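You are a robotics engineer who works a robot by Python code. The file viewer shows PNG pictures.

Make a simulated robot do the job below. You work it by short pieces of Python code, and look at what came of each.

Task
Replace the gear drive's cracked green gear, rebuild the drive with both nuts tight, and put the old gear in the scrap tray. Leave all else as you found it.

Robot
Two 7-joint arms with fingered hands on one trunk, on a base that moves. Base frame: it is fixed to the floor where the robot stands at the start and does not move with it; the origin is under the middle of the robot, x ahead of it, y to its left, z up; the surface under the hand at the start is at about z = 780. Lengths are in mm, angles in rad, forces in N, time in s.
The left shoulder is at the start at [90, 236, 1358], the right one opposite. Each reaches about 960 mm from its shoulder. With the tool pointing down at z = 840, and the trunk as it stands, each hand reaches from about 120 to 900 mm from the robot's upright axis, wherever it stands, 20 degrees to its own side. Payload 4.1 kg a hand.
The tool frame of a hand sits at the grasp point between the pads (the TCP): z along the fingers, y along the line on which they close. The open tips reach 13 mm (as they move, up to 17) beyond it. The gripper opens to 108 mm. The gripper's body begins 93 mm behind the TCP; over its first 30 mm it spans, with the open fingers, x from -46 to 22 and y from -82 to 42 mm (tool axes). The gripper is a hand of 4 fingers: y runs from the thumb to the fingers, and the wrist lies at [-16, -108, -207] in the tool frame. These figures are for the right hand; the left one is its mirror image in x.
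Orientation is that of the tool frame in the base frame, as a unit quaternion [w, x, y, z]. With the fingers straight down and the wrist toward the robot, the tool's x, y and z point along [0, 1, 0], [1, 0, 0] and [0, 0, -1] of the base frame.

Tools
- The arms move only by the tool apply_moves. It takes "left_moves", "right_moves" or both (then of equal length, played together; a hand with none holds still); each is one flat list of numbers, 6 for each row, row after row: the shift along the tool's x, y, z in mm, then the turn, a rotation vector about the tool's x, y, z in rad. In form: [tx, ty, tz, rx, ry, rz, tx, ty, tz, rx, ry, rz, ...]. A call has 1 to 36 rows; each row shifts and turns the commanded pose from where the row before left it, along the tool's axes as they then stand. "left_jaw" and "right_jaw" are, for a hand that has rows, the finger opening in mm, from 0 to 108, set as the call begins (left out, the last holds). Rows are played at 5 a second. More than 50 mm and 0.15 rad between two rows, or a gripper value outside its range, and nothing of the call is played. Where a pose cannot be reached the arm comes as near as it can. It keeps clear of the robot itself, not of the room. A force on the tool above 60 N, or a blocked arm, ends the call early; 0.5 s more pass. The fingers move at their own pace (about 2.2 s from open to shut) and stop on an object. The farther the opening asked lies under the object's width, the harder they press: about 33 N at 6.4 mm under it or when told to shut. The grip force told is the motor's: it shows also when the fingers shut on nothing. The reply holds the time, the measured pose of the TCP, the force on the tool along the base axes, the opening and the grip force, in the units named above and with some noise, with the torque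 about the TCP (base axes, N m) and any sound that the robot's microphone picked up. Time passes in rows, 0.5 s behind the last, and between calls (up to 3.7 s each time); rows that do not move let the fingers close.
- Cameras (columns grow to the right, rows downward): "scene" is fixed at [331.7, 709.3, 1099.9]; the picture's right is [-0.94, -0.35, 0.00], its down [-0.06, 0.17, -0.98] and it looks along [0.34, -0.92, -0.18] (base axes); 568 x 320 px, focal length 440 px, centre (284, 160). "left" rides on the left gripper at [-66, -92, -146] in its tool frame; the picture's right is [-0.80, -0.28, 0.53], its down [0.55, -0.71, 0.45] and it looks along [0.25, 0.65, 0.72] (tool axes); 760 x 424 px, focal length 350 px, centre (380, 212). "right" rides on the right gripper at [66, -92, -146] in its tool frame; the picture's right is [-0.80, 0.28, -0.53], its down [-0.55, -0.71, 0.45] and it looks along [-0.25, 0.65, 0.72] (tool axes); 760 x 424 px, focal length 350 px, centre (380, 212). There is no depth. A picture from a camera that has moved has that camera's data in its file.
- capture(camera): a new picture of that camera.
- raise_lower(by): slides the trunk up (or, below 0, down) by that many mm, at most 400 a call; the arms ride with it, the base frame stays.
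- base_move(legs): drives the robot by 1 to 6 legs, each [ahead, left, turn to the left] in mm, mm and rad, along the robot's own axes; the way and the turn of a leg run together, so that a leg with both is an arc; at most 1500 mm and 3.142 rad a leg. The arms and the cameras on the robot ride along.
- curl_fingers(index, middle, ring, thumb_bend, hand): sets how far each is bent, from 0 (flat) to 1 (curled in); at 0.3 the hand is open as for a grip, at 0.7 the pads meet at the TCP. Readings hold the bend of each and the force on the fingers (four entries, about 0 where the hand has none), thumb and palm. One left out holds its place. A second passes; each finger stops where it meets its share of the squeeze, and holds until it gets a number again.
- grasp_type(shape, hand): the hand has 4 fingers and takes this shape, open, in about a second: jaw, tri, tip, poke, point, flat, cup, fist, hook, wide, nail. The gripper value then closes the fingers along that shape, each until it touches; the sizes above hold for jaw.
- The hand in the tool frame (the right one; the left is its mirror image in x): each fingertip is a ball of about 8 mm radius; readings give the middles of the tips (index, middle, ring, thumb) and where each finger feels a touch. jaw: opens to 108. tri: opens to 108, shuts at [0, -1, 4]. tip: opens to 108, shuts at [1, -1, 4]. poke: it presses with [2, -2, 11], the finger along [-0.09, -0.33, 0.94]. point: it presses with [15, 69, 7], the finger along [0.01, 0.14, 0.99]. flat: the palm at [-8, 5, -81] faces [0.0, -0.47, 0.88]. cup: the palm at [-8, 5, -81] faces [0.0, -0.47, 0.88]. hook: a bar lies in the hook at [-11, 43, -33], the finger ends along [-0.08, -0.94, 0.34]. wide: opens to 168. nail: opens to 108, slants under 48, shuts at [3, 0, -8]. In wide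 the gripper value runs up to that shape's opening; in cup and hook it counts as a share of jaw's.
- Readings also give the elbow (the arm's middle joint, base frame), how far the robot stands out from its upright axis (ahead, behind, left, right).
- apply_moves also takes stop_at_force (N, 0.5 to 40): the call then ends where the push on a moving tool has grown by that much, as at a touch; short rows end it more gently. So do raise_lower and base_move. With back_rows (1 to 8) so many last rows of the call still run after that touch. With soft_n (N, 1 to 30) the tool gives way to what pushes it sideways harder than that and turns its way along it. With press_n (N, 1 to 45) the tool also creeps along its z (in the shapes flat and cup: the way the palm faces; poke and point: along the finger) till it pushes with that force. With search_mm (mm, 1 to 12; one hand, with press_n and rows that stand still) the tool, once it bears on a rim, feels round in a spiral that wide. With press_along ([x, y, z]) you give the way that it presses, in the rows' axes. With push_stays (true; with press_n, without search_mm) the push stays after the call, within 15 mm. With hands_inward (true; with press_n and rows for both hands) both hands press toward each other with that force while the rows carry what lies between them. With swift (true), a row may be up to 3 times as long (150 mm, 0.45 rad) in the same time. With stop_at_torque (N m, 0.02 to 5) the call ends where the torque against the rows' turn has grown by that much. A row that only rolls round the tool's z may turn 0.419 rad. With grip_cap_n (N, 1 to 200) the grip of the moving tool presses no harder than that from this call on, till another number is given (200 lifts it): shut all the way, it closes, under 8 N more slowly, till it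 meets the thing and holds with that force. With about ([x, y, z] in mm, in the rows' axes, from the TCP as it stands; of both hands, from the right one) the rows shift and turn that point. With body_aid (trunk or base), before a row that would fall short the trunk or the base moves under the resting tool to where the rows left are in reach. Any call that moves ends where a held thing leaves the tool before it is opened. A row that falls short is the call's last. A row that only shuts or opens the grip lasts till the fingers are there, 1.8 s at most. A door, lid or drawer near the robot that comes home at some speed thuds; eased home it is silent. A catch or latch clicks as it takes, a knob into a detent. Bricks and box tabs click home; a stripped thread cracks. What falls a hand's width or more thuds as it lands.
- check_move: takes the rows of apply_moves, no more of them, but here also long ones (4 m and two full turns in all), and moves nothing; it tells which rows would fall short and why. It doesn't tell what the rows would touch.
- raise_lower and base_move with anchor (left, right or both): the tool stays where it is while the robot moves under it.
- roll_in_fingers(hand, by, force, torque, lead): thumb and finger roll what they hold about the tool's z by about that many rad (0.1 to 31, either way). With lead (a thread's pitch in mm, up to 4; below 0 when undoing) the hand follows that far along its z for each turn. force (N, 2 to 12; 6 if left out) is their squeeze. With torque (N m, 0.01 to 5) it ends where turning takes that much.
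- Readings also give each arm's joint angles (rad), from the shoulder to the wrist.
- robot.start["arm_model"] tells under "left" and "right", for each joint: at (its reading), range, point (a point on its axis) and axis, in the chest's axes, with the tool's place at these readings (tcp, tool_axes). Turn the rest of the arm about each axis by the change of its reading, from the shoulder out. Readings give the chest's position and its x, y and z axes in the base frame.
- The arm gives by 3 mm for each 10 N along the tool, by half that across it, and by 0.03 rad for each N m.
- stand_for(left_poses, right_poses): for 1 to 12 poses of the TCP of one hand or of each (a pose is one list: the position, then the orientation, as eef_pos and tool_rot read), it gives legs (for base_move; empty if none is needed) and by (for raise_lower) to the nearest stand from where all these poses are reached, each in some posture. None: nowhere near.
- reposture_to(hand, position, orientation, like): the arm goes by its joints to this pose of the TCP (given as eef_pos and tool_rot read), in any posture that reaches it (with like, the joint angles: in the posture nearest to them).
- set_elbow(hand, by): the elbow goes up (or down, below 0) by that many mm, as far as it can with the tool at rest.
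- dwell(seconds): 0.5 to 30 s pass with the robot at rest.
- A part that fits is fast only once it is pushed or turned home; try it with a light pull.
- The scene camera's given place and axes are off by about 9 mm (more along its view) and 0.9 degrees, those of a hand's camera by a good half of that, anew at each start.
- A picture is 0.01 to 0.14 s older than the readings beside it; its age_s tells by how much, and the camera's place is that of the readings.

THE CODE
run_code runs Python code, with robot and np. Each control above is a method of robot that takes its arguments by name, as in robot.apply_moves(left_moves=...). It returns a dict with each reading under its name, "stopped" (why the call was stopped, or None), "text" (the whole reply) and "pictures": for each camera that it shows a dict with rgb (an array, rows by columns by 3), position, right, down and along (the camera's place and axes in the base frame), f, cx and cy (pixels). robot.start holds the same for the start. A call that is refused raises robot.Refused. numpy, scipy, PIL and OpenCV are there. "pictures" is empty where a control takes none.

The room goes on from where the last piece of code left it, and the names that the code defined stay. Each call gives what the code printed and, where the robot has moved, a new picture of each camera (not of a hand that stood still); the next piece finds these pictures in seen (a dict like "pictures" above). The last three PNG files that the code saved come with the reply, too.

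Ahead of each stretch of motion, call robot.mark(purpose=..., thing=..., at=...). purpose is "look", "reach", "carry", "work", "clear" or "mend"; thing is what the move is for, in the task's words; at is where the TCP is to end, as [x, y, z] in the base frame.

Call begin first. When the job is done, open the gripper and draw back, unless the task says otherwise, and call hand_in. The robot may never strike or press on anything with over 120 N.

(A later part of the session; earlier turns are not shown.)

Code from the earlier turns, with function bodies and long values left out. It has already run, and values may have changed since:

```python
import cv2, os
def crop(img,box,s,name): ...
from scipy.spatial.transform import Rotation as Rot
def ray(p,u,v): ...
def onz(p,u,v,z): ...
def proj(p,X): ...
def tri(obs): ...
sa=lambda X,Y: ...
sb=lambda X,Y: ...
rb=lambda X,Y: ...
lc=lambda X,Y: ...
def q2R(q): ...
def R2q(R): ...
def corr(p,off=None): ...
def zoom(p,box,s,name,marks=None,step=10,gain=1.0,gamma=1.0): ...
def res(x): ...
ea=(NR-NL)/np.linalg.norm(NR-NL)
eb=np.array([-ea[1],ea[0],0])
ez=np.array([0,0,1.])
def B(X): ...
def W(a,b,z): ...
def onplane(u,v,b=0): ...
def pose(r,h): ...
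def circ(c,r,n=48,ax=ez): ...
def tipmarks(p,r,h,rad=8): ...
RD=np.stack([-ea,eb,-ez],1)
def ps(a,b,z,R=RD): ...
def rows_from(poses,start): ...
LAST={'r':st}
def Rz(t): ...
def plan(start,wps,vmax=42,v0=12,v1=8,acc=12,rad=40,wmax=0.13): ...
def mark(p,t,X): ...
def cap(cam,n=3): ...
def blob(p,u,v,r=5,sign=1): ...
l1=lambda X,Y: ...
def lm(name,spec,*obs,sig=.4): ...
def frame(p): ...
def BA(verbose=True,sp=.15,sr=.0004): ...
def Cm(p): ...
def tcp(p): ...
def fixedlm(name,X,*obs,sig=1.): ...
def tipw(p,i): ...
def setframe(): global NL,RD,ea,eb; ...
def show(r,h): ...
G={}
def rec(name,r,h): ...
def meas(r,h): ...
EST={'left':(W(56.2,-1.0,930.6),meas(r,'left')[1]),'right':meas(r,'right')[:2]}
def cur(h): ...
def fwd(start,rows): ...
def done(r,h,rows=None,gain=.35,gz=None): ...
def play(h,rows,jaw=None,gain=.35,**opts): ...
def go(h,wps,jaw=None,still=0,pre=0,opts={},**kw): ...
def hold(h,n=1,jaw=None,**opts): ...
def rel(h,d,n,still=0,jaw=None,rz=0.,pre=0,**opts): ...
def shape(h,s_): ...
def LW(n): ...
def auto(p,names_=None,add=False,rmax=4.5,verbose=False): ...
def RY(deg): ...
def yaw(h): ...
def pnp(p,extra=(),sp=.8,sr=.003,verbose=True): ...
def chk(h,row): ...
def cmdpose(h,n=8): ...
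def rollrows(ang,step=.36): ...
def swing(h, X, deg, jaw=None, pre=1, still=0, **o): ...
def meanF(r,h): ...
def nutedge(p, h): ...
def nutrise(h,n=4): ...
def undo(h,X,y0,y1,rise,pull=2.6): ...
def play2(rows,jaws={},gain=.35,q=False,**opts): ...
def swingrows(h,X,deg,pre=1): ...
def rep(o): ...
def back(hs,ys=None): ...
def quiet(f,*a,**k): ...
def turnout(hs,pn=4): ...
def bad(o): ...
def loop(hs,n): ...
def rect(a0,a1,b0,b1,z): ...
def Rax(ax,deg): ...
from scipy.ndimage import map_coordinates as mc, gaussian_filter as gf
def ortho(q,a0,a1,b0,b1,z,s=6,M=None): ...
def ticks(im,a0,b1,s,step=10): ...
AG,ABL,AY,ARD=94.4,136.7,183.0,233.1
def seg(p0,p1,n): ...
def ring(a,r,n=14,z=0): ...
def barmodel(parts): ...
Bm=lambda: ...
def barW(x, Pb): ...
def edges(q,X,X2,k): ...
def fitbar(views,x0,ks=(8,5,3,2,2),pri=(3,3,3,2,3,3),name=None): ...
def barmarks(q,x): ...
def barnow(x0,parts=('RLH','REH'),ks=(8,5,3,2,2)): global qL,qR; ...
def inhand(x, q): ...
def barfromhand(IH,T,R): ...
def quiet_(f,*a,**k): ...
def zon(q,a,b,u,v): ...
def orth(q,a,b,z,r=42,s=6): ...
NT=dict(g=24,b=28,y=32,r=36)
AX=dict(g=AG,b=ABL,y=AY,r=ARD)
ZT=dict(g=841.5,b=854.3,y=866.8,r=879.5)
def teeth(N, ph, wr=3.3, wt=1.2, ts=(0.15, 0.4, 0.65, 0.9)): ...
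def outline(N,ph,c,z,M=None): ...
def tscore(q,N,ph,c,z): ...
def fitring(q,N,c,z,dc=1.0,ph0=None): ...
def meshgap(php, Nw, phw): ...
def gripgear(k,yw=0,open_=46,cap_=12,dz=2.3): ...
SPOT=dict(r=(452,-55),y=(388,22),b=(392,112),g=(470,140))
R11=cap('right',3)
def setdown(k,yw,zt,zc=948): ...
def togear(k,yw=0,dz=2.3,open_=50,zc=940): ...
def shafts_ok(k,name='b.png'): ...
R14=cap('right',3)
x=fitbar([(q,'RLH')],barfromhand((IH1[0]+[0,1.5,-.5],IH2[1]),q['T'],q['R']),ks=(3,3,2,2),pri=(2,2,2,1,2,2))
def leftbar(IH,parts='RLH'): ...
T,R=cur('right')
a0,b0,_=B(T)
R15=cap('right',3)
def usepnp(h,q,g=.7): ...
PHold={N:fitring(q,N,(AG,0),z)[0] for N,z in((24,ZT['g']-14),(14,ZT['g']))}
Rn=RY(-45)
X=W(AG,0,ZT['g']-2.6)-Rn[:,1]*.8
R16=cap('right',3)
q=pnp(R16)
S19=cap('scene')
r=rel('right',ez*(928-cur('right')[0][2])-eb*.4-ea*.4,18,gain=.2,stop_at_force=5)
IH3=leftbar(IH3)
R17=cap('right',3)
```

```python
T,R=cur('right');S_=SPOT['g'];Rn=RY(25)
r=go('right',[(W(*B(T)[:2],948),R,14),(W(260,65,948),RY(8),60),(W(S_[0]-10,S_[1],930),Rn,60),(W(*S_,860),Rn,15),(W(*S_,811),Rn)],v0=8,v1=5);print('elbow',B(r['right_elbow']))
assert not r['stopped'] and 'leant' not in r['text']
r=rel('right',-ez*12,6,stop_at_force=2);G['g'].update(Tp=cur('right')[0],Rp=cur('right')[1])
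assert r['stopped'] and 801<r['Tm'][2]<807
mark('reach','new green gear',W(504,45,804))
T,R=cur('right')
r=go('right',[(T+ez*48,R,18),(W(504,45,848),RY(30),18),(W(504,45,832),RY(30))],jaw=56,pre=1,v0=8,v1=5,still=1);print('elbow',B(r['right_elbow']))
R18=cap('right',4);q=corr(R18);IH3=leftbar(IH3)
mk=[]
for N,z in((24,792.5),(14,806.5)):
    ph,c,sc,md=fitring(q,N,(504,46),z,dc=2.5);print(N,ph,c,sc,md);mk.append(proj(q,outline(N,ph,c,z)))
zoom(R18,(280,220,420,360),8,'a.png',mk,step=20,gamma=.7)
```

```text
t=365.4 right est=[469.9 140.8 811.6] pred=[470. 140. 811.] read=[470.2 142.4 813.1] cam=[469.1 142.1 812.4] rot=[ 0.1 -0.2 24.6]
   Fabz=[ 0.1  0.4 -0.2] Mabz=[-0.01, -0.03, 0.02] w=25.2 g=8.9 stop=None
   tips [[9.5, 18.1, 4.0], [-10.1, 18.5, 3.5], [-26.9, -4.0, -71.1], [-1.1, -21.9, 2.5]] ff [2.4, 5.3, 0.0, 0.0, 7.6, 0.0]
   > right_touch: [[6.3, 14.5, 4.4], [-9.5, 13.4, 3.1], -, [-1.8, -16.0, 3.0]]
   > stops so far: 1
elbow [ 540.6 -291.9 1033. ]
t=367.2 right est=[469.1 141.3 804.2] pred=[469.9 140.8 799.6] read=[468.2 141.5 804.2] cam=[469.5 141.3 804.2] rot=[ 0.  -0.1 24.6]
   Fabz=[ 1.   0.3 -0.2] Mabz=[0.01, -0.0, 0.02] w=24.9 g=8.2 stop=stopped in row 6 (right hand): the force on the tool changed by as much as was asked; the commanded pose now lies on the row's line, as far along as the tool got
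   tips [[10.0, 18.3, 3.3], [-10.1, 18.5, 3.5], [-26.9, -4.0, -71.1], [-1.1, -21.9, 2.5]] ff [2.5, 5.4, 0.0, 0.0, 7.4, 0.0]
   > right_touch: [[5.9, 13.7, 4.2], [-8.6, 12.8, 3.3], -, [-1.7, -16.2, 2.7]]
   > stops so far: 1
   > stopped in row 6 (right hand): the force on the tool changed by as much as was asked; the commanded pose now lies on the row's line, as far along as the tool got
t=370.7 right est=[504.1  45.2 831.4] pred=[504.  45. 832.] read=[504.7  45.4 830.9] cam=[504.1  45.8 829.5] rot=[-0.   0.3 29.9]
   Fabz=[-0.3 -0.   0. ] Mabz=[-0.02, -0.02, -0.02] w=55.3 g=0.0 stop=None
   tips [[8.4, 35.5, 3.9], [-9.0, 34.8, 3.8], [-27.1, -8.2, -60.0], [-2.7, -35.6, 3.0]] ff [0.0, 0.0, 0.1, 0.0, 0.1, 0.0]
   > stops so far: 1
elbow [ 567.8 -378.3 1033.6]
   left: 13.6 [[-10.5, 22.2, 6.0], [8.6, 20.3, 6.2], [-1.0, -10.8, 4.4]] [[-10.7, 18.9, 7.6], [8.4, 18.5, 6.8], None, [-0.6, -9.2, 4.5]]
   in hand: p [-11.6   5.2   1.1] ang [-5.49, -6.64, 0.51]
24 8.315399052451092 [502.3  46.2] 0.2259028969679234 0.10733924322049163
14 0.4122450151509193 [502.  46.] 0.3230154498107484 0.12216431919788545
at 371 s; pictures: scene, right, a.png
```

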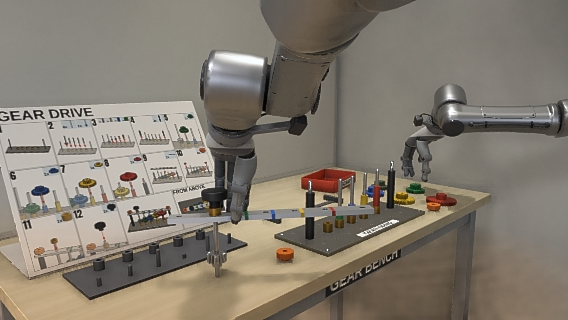

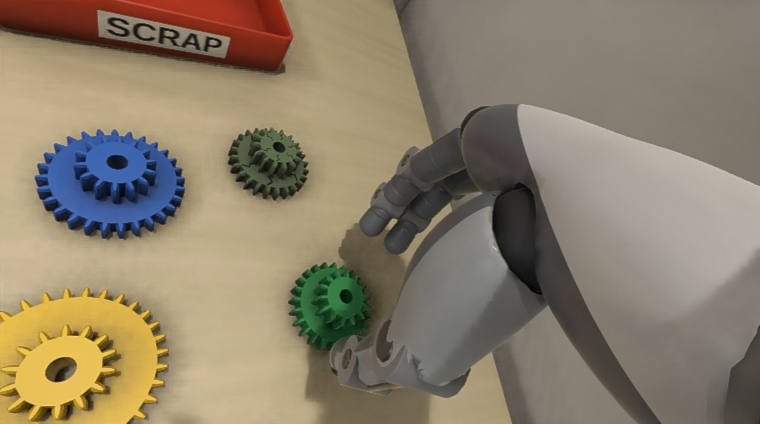

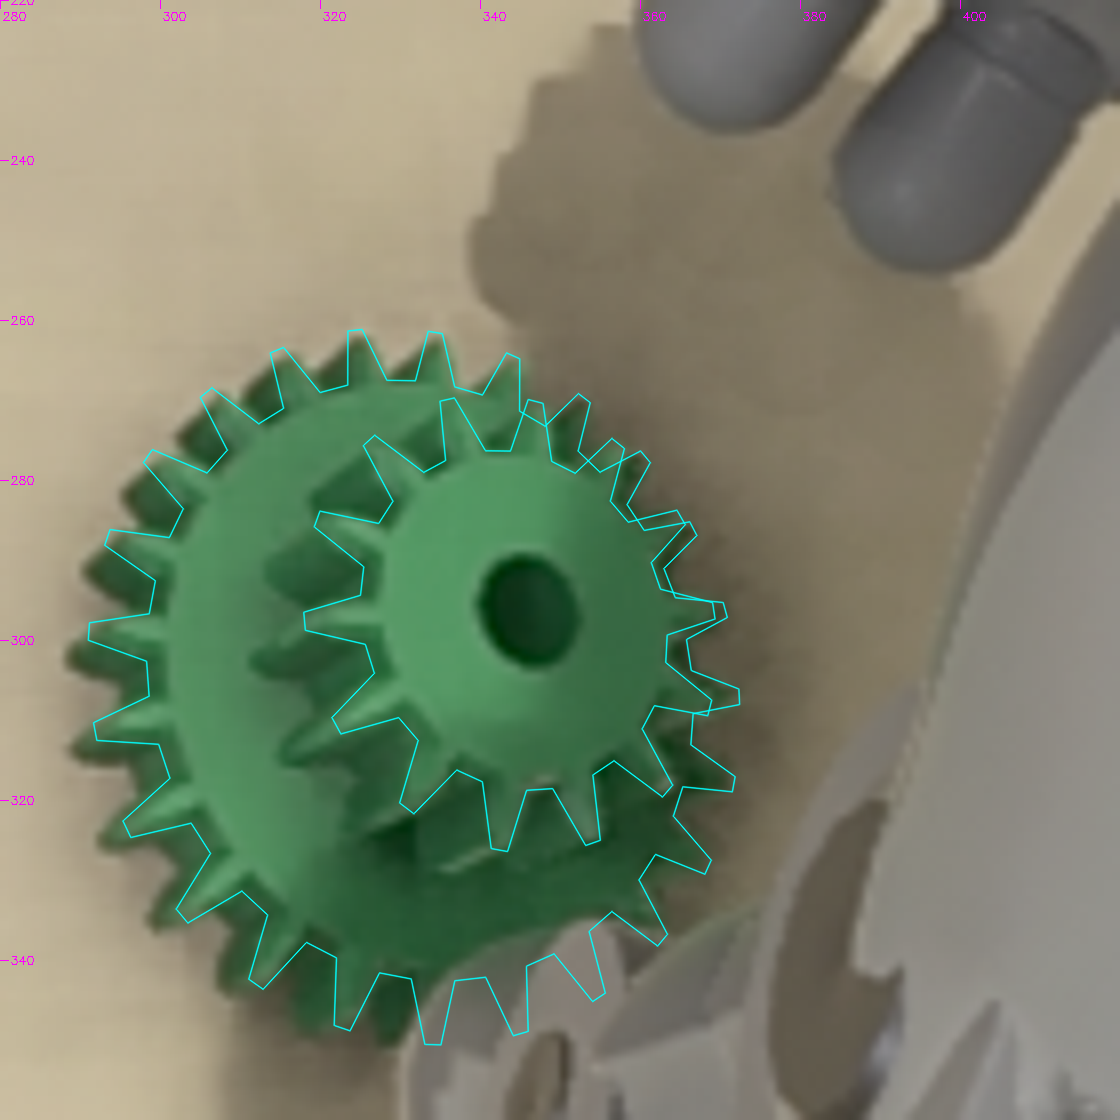

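```python
Rn=RY(51);X=W(503.3,46,803.9)-Rn[:,1]*.6
print(robot.check_move(right_moves=rows_from([(X,Rn)],cur('right')))['text'])
r=go('right',[(X+ez*12,Rn,4),(X,Rn)],jaw=46,vmax=16,v0=10,v1=4,acc=6,wmax=.14);print('elbow',B(r['right_elbow']))
r=hold('right',1,jaw=10,gain=0)
R19=cap('right',4);q=corr(R19);zoom(R19,(280,210,420,350),8,'a.png',step=20,gamma=.7)
```

```text
every row is in reach
right fingertips at the last pose, as now bent (base frame): [[433.0, -600.0, 799.0], [416.0, -603.0, 799.0], [387.0, -566.0, 863.0], [404.0, -533.0, 800.0]]
t=371.9 right est=[502.9  45.9 803.3] pred=[502.8  45.6 803.9] read=[503.8  47.2 802.8] cam=[502.2  45.8 801.7] rot=[-0.1  0.3 51.3]
   Fabz=[-0.7 -0.3 -0.5] Mabz=[-0.01, 0.0, 0.02] w=45.5 g=0.0 stop=None
   tips [[9.2, 30.1, 4.2], [-8.8, 29.2, 3.3], [-27.6, -7.6, -59.0], [-2.6, -31.7, 3.1]] ff [0.0, 0.0, 0.0, 0.1, 0.0, 0.0]
   > stops so far: 1
elbow [ 510.9 -364.6 1002.2]
t=373.2 right est=[502.9  45.9 803.3] pred=[502.9  45.9 803.3] read=[503.6  47.3 803.3] cam=[502.1  46.  802.2] rot=[-0.2  0.3 51.2]
   Fabz=[-0.7  0.6  0.4] Mabz=[0.03, -0.01, 0.02] w=24.5 g=10.4 stop=None
   tips [[9.2, 18.8, 4.2], [-8.4, 20.3, 3.6], [-27.5, -6.8, -63.5], [-0.7, -19.7, 2.5]] ff [5.6, 4.2, 0.0, 0.0, 9.6, 0.0]
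   > right_touch: [[7.9, 15.0, 4.4], [-7.4, 15.4, 4.2], -, [0.3, -14.9, 2.7]]
   > stops so far: 1
at 373 s; pictures: scene, right, a.png
```

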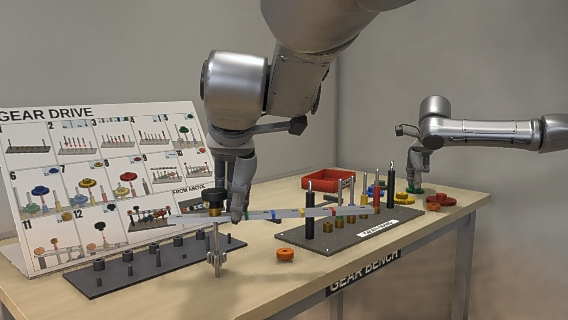

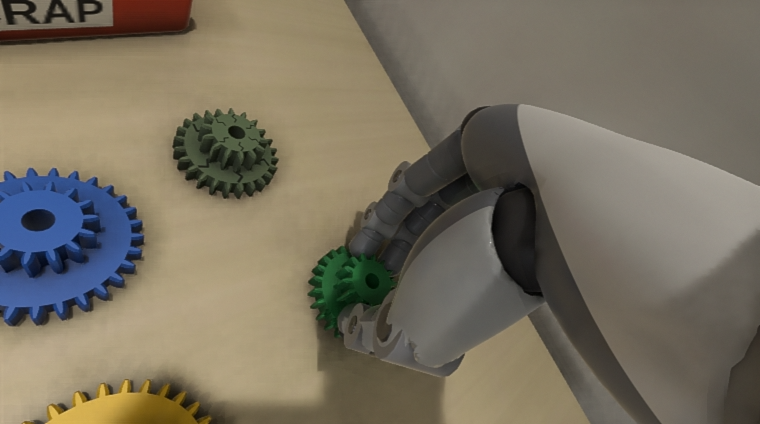

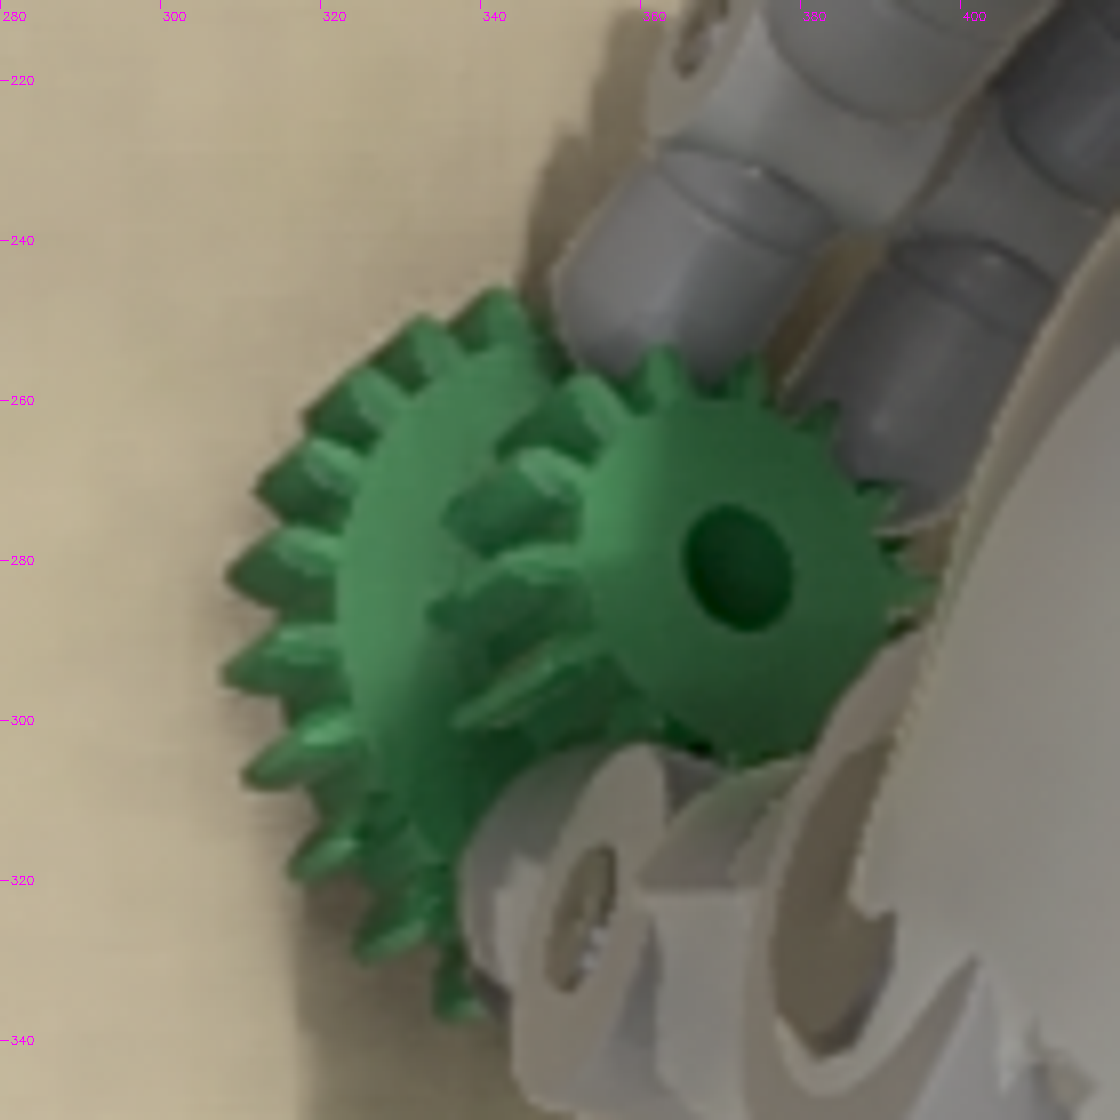

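```python
def hole(p,u0=370.5,v0=281.,r=11):
    g=p['rgb'].astype(float).sum(2);u,v=u0,v0
    for it in range(3):
        t=np.linspace(0,2*np.pi,36,endpoint=False);rs=np.arange(3,r,.1)
        pr=mc(gf(g,.5),[v-.5+rs[None]*np.sin(t)[:,None],u-.5+rs[None]*np.cos(t)[:,None]],order=1)
        d=np.log(pr[:,8:]+20)-np.log(pr[:,:-8]+20);j=d.argmax(1);rr=rs[j+4]
        P_=np.stack([u+rr*np.cos(t),v+rr*np.sin(t)],1)
        keep=np.abs(rr-np.median(rr))<2.2
        (u,v),ax,an=cv2.fitEllipse(P_[keep].astype(np.float32))
    return u,v,ax
def bore(q,ztool=-2.6,**k):
    u,v,ax=hole(q,**k);X=onz(q,u,v,q['T'][2]-ztool);print('   bore px',round(u,1),round(v,1),np.round(ax,1),'at',B(X),'in tool',(q['R'].T@(X-q['T'])).round(2));return X
for nm,p in(('old g',R17),('yellow',R14),('red',R11)):
    print(nm);bore(pnp(p))
mark('carry','new green gear',W(AG,0,839))
T,R=cur('right');Rn=RY(-45);X=W(AG,0,926)-Rn[:,1]*.3
r=go('right',[(T+ez*50,R,20),(W(480,45,945),RY(45),50),(W(290,30,948),RY(15),60),(X+ez*22,Rn,18),(X,Rn)],v0=8,v1=4,still=1)
R20=cap('right',4);q=pnp(R20);Xb=bore(q);IH3=leftbar(IH3)
S_=shafts_ok('g');zoom(R20,(260,210,420,370),6,'a.png',[proj(q,circ(W(AG,0,z),4)) for z in (817,860,894)],step=20,gamma=.7)
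```

```text
old g
pnp n 9 cost 7.5 TCP [ 95.7   0.5 929.6] rot [0.13, 0.04, -44.72]
   bore px 369.9 281.7 [12.1 15.1] at [ 94.6  -0.3 932.2] in tool [ 1.4  0.2 -2.6]
yellow
pnp n 6 cost 2.4 TCP [181.9  -2.2 928.3] rot [-0.04, 0.02, -0.2]
   bore px 370.4 282.1 [12.6 15.9] at [180.9  -1.9 930.9] in tool [ 1.   0.2 -2.6]
red
pnp n 6 cost 2.3 TCP [233.5  -1.9 927.3] rot [0.25, 0.1, 0.24]
   bore px 369.0 282.2 [13.  15.1] at [231.8  -2.1 929.9] in tool [ 1.7 -0.2 -2.6]
t=378.7 right est=[ 94.5   0.1 925.6] pred=[ 94.6  -0.2 926. ] read=[ 94.7   0.5 925.1] cam=[ 93.9   1.  924.3] rot=[ -0.3  -0.2 -44.9]
   Fabz=[ 0.   0.4 -0.4] Mabz=[0.0, -0.03, 0.01] w=21.6 g=8.2 stop=None
   tips [[10.1, 19.9, 4.6], [-9.0, 19.5, 3.9], [-26.5, -4.1, -70.3], [-0.7, -19.7, 2.5]] ff [4.5, 4.5, 0.0, 0.0, 8.8, 0.0]
   > right_touch: [[8.8, 13.3, 4.9], [-7.7, 15.2, 3.2], -, [-1.3, -15.4, 2.8]]
   > stops so far: 1
pnp n 8 cost 1.9 TCP [ 94.8   0.2 925. ] rot [-0.29, -0.22, -44.76]
   bore px 371.4 281.3 [12.7 14.5] at [ 93.7   0.4 927.6] in tool [ 0.7  1.  -2.6]
   left: 13.8 [[-10.5, 22.2, 6.0], [8.6, 20.3, 6.2], [-1.0, -10.8, 4.4]] [[-10.3, 19.5, 7.0], [9.3, 19.1, 7.3], None, [-0.2, -9.0, 3.6]]
   in hand: p [-11.6   5.2   1.1] ang [-5.51, -6.53, 0.51]
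at 379 s; pictures: scene, right, b.png, a.png
```

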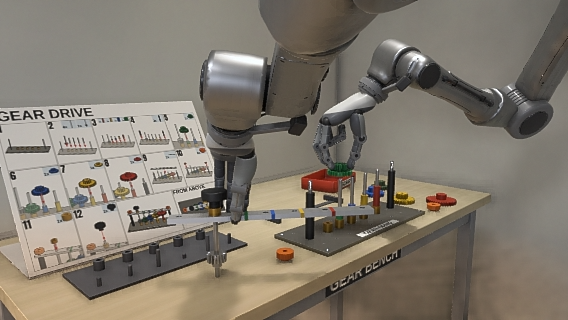

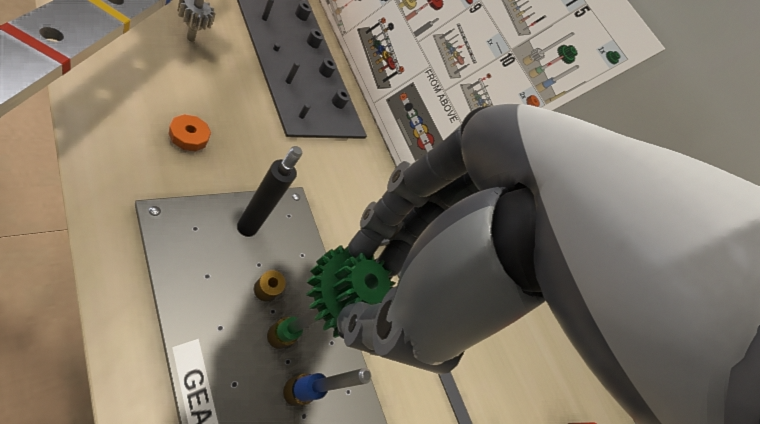

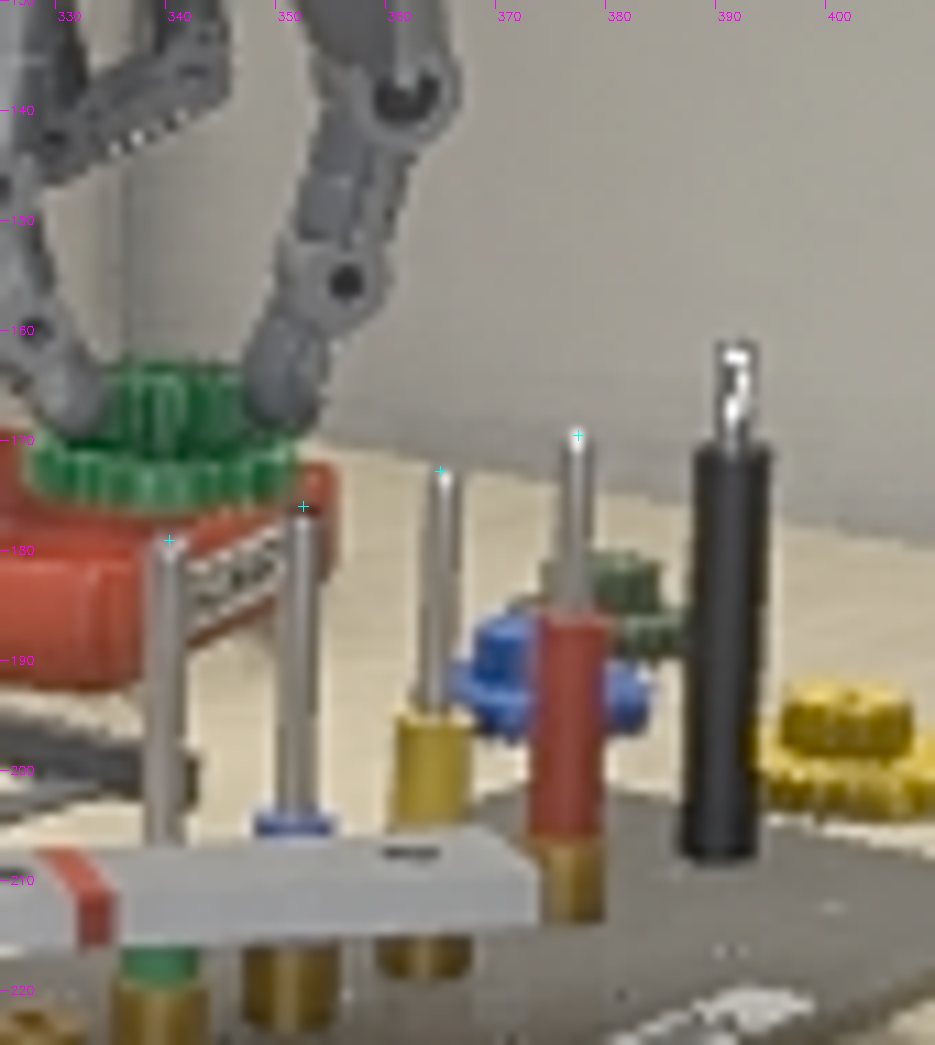

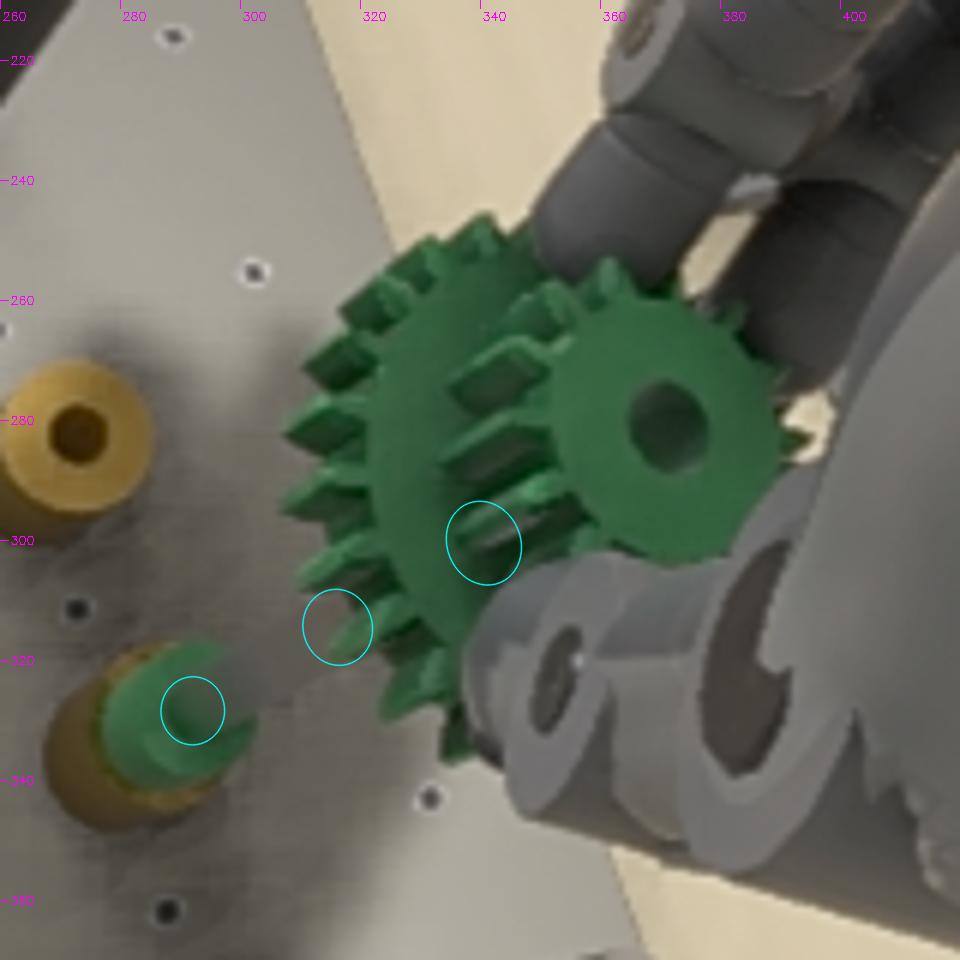

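```python
def slide(k,d,dyaw=0.,zend=None,f=4,step=5.):
    T,R=cur('right');R2=R@Rz(np.radians(dyaw));zend=zend or ZT[k]-2.6-1.5
    P0=T+d-ez*3;n=int(np.ceil((P0[2]-zend)/step))
    ps_=[(T+d*.7-ez*1,R@Rz(np.radians(dyaw*.6))),(P0,R2)]+[(P0+ez*(zend-P0[2])*(i+1)/n,R2) for i in range(n)]
    return play('right',rows_from(ps_,(T,R))+[0.]*12,gain=.2,stop_at_force=f)
r=slide('g',ea*.7-eb*.7);print(meanF(r,'right'))
R21=cap('right',4);q=pnp(R21);S_=shafts_ok('g');zoom(R21,(260,210,420,370),6,'a.png',step=20,gamma=.7);IH3=leftbar(IH3)
```

```text
t=383.5 right est=[ 95.6   0.3 839.1] pred=[ 95.2  -0.6 837.4] read=[ 95.7  -0.1 839.5] cam=[ 95.6   1.1 838.7] rot=[ -0.2  -0.2 -44.9]
   Fabz=[ 0.3 -0.4  0. ] Mabz=[-0.02, -0.03, 0.01] w=23.1 g=9.9 stop=stopped in row 22 (right hand): the force on the tool changed by as much as was asked; the commanded pose now lies on the row's line, as far along as the tool got
   tips [[10.1, 19.9, 4.6], [-9.7, 18.4, 3.5], [-26.5, -4.1, -70.3], [-0.7, -19.7, 2.5]] ff [4.6, 5.3, 0.0, 0.0, 11.3, 0.0]
   > right_touch: [[9.2, 13.3, 4.1], [-9.4, 13.8, 4.2], -, [-0.8, -15.9, 3.1]]
   > stops so far: 1
   > stopped in row 22 (right hand): the force on the tool changed by as much as was asked; the commanded pose now lies on the row's line, as far along as the tool got
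[1.3 0.5 4.5]
pnp n 7 cost 2.9 TCP [ 95.8  -0.1 840.4] rot [-0.15, -0.14, -44.78]
   left: 13.4 [[-10.5, 22.2, 6.0], [8.6, 20.3, 6.2], [-1.0, -10.8, 4.4]] [[-12.0, 18.2, 6.7], [8.4, 18.7, 6.8], None, [-0.3, -8.7, 3.8]]
   in hand: p [-11.6   5.2   1.1] ang [-5.48, -6.54, 0.53]
at 383 s; pictures: scene, right, b.png, a.png
```

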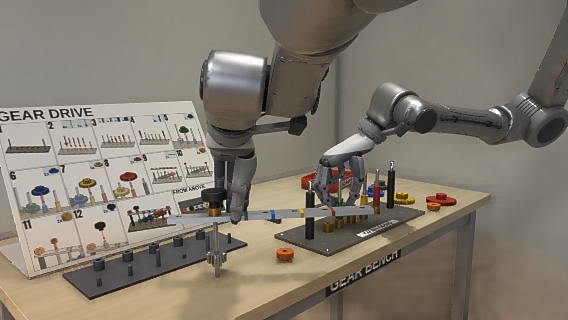

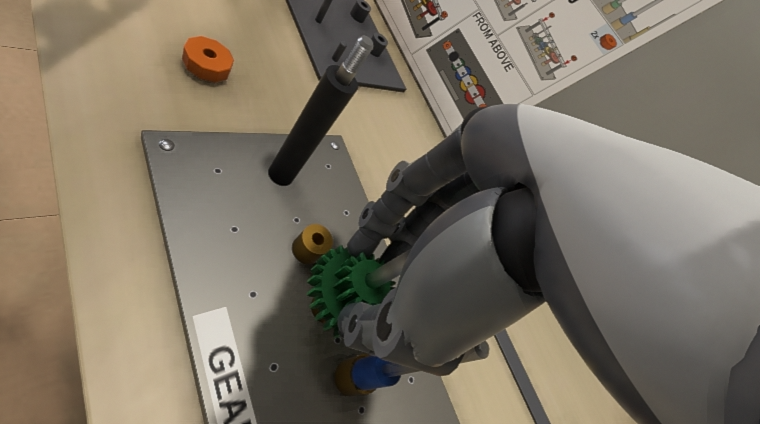

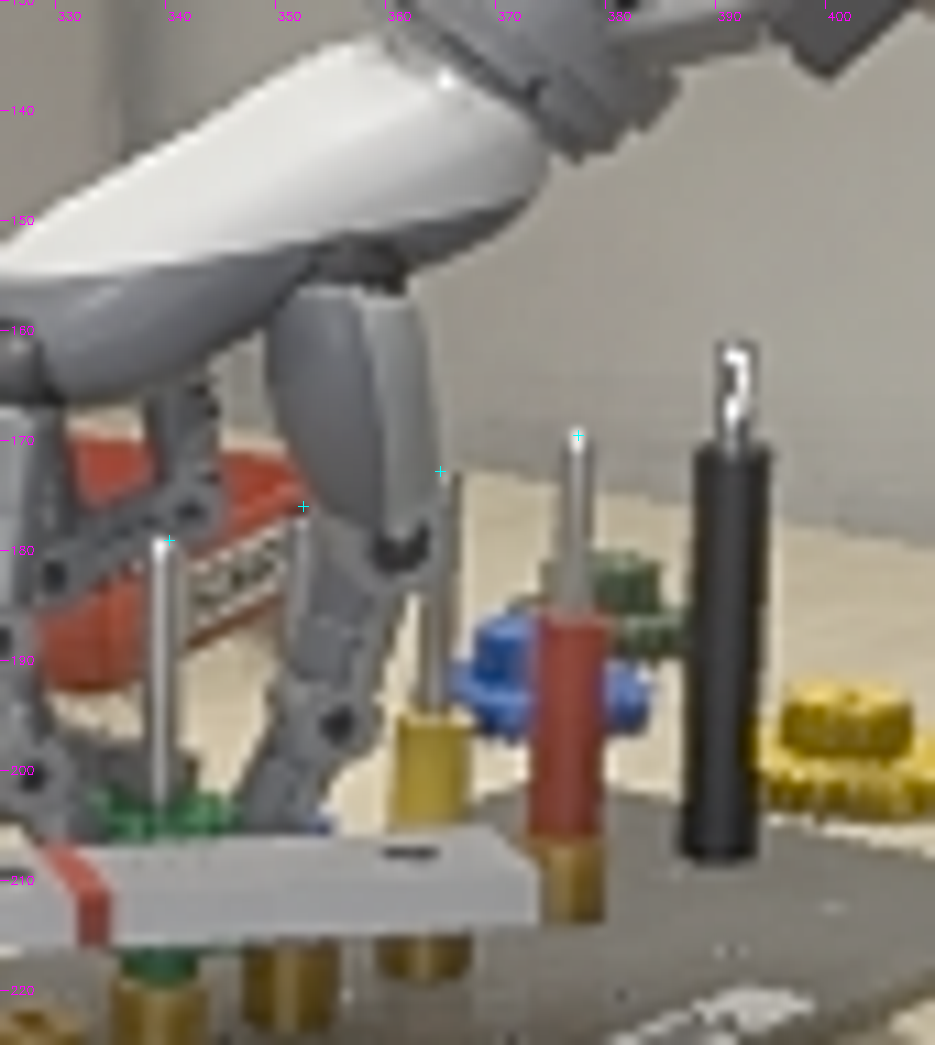

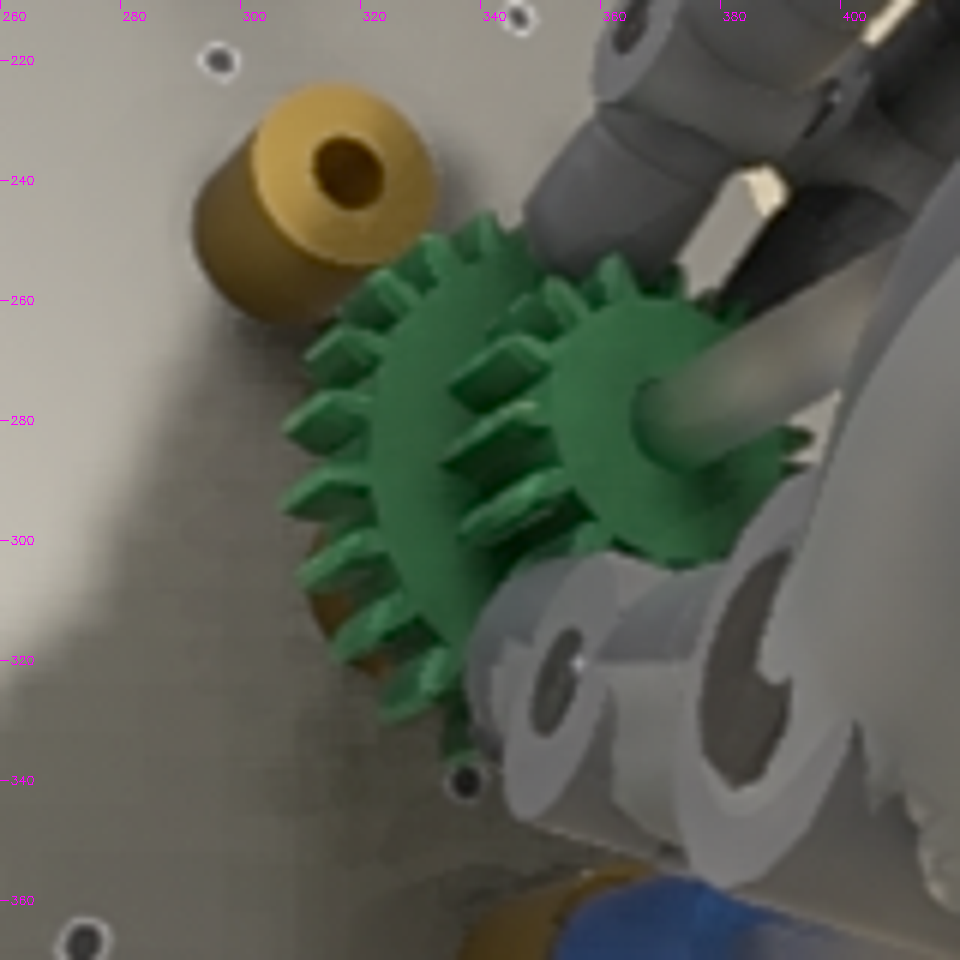

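```python
def fetch(k,z=803.8,open_=50,mid=None):
    T,R=cur('right');X=G[k]['Tp'].copy();X[2]=z;Rn=G[k]['Rp'];Xh=X.copy();Xh[2]=938;Th=T.copy();Th[2]=940
    wps=[(Th,R,16)]+([mid] if mid else [])+[(Xh-ea*8,Rn,55),(X+ez*35,Rn,10),(X,Rn)]
    r=go('right',wps,jaw=open_,pre=1,v0=8,v1=4,acc=10);print('elbow',B(r['right_elbow']))
    return r
mark('reach','blue gear',G['b']['Tp'])
r=fetch('b',mid=(W(250,55,942),RY(0),60))
R22=cap('right',4);q=corr(R22);q['T'],q['R']=tcp(R22);Xb=bore(q)
zoom(R22,(260,210,420,370),6,'a.png',step=20,gamma=.7)
```

```text
t=389.7 right est=[391.  112.4 804.4] pred=[391.4 112.4 803.8] read=[390.  113.2 805.8] cam=[390.3 111.4 805.5] rot=[-0.3  0.  10.3]
   Fabz=[-0.3  0.3  0.6] Mabz=[-0.0, 0.01, 0.0] w=49.9 g=0.0 stop=None
   tips [[8.8, 32.6, 3.9], [-9.6, 32.8, 3.5], [-26.7, -7.8, -59.8], [-3.3, -32.8, 2.4]] ff [0.1, 0.1, 0.1, 0.1, 0.0, 0.0]
   > stops so far: 1
elbow [ 520.7 -315.3 1015.6]
   bore px 372.4 285.5 [12.6 14.7] at [390.8 110.4 808.1] in tool [-0.6 -0.9 -2.6]
at 390 s; pictures: scene, right, a.png
```

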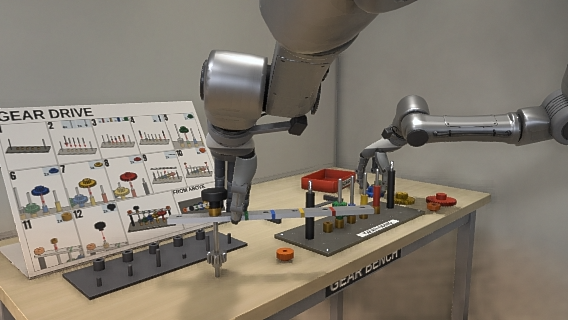

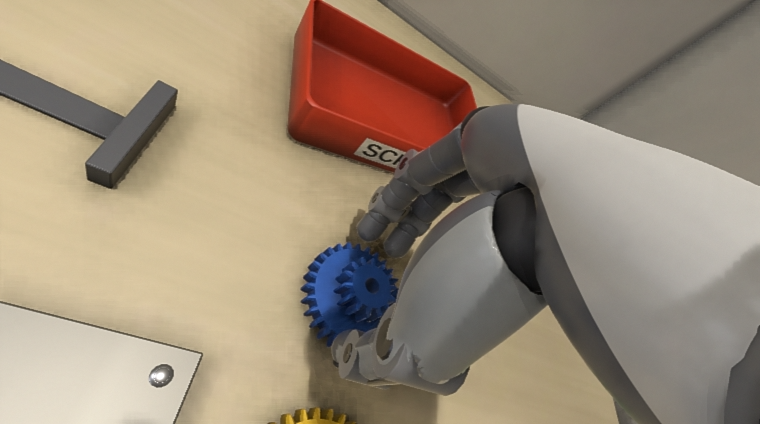

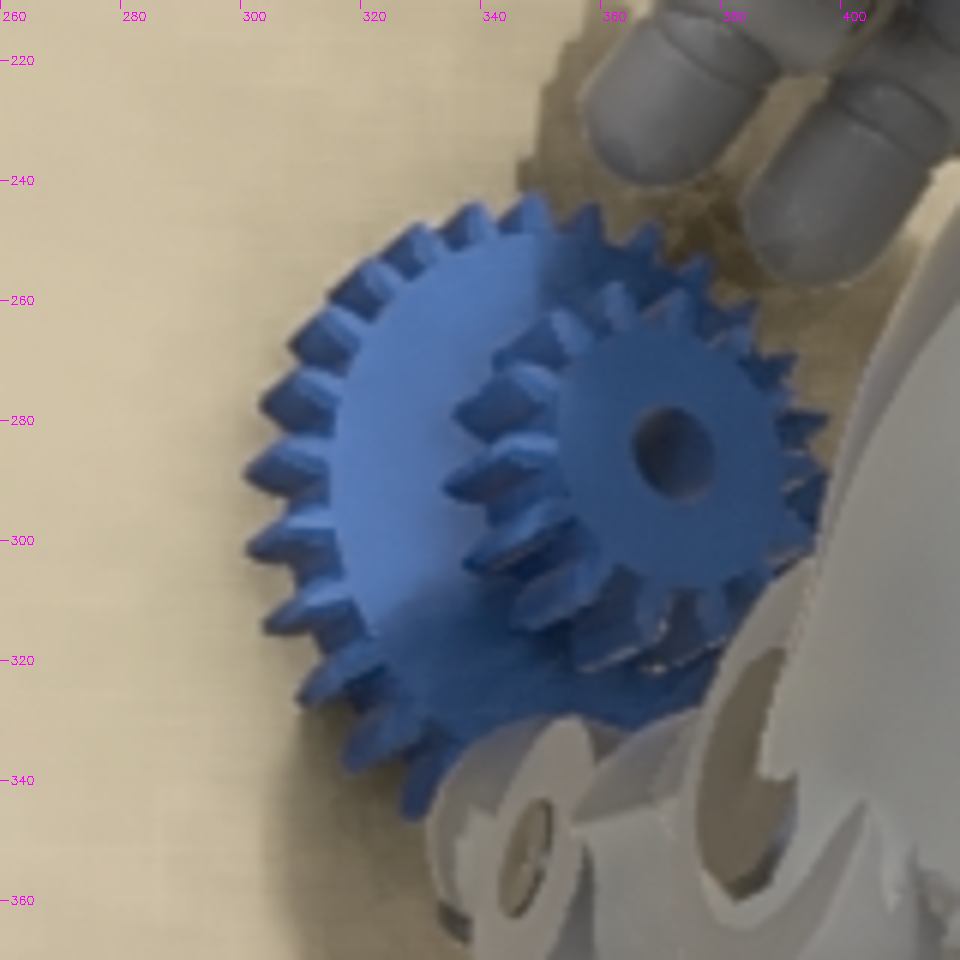

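```python
r=play('right',[-1.0,-.8,1.2,0,0,0]+[0.]*6,jaw=10,gain=0)
if r['right_grip_force']<6:r=hold('right',1,jaw=10,gain=0)
def over(k,yw=0,z=926):
    T,R=cur('right');Rn=RY(yw);X=W(AX[k],0,z)-Rn[:,0]*1.0-Rn[:,1]*.5;Th=T.copy();Th[2]=946
    return go('right',[(T+ez*40,R,15),(Th-ea*10,R,45),(X+ez*22,Rn,18),(X,Rn)],v0=8,v1=4,still=1,acc=10)
mark('carry','blue gear',W(ABL,0,852))
r=over('b')
R23=cap('right',5);q=pnp(R23);Xb=bore(q);IH3=leftbar(IH3)
def phases(q,k,kl,Xb):
    Bb=B(Xb);mk=[]
    pw,c,sc,md=fitring(q,NT[k],Bb[:2],Bb[2]-14,dc=.5);print('held wheel',round(pw,2),(c-Bb[:2]).round(2),round(sc,2),round(md,2));mk.append(proj(q,outline(NT[k],pw,c,Bb[2]-14)))
    pp,c,sc,md=fitring(q,14,(AX[kl],0),ZT[kl],dc=1);print('pinion below',round(pp,2),(c-[AX[kl],0]).round(2),round(sc,2),round(md,2));mk.append(proj(q,outline(14,pp,c,ZT[kl])))
    s=(np.radians(pp)*14+np.radians(pw-180)*NT[k])%(2*np.pi)-np.pi
    dyaw=np.degrees(s/NT[k]);print('mesh offset mm',round(s,2),'-> turn hand (clockwise) by',round(dyaw,2))
    return dyaw,mk
dy,mk=phases(q,'b','g',Xb)
zoom(R23,(180,210,420,380),6,'a.png',mk,step=20,gamma=.7);S_=shafts_ok('b')
```

```text
t=390.6 right est=[391.8 111.4 803.2] pred=[391.8 111.4 803.2] read=[390.3 111.9 804.6] cam=[390.6 111.4 803.1] rot=[-0.3  0.1 10.3]
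   Fabz=[-0.3  0.7  1.8] Mabz=[0.0, -0.01, 0.01] w=19.9 g=6.9 stop=None
   tips [[10.2, 17.1, 5.0], [-10.3, 19.1, 4.5], [-26.7, -7.8, -59.8], [-1.2, -22.0, 3.9]] ff [1.7, 3.3, 0.1, 0.0, 4.2, 0.0]
   > right_touch: [[9.0, 13.1, 5.4], [-9.1, 14.2, 5.9], -, [-1.6, -16.3, 4.5]]
   > stops so far: 1
t=394.8 right est=[137.6  -0.2 926.1] pred=[137.7  -0.5 926. ] read=[137.    0.5 927.1] cam=[137.6  -0.  925.7] rot=[-0.  -0.1  0.3]
   Fabz=[-0.7  0.6 -0.1] Mabz=[0.03, 0.0, 0.01] w=22.6 g=12.0 stop=None
   tips [[8.8, 17.9, 5.4], [-8.9, 19.0, 4.3], [-26.1, -3.9, -71.0], [-0.6, -20.6, 3.4]] ff [6.1, 6.1, 0.0, 0.1, 12.5, 0.0]
   > right_touch: [[8.9, 13.2, 3.9], [-7.8, 14.5, 4.1], -, [-0.4, -16.1, 2.6]]
   > stops so far: 1
pnp n 8 cost 2.1 TCP [137.5  -1.3 926.6] rot [0.05, -0.11, 0.32]
   bore px 371.1 282.1 [13.  14.6] at [136.8  -0.8 929.2] in tool [ 0.7  0.5 -2.6]
   left: 13.4 [[-10.5, 22.2, 6.0], [8.6, 20.3, 6.2], [-1.0, -10.8, 4.4]] [[-11.4, 18.6, 7.3], [9.2, 18.5, 6.6], None, [-1.0, -8.8, 2.9]]
   in hand: p [-11.6   5.2   1.1] ang [-5.48, -6.53, 0.55]
held wheel 8.16 [-0.5 -1.2] 0.12 0.08
pinion below 21.36 [0.1 1.6] 0.25 0.1
mesh offset mm -0.22 -> turn hand (clockwise) by -0.45
at 395 s; pictures: scene, right, a.png, b.png
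```

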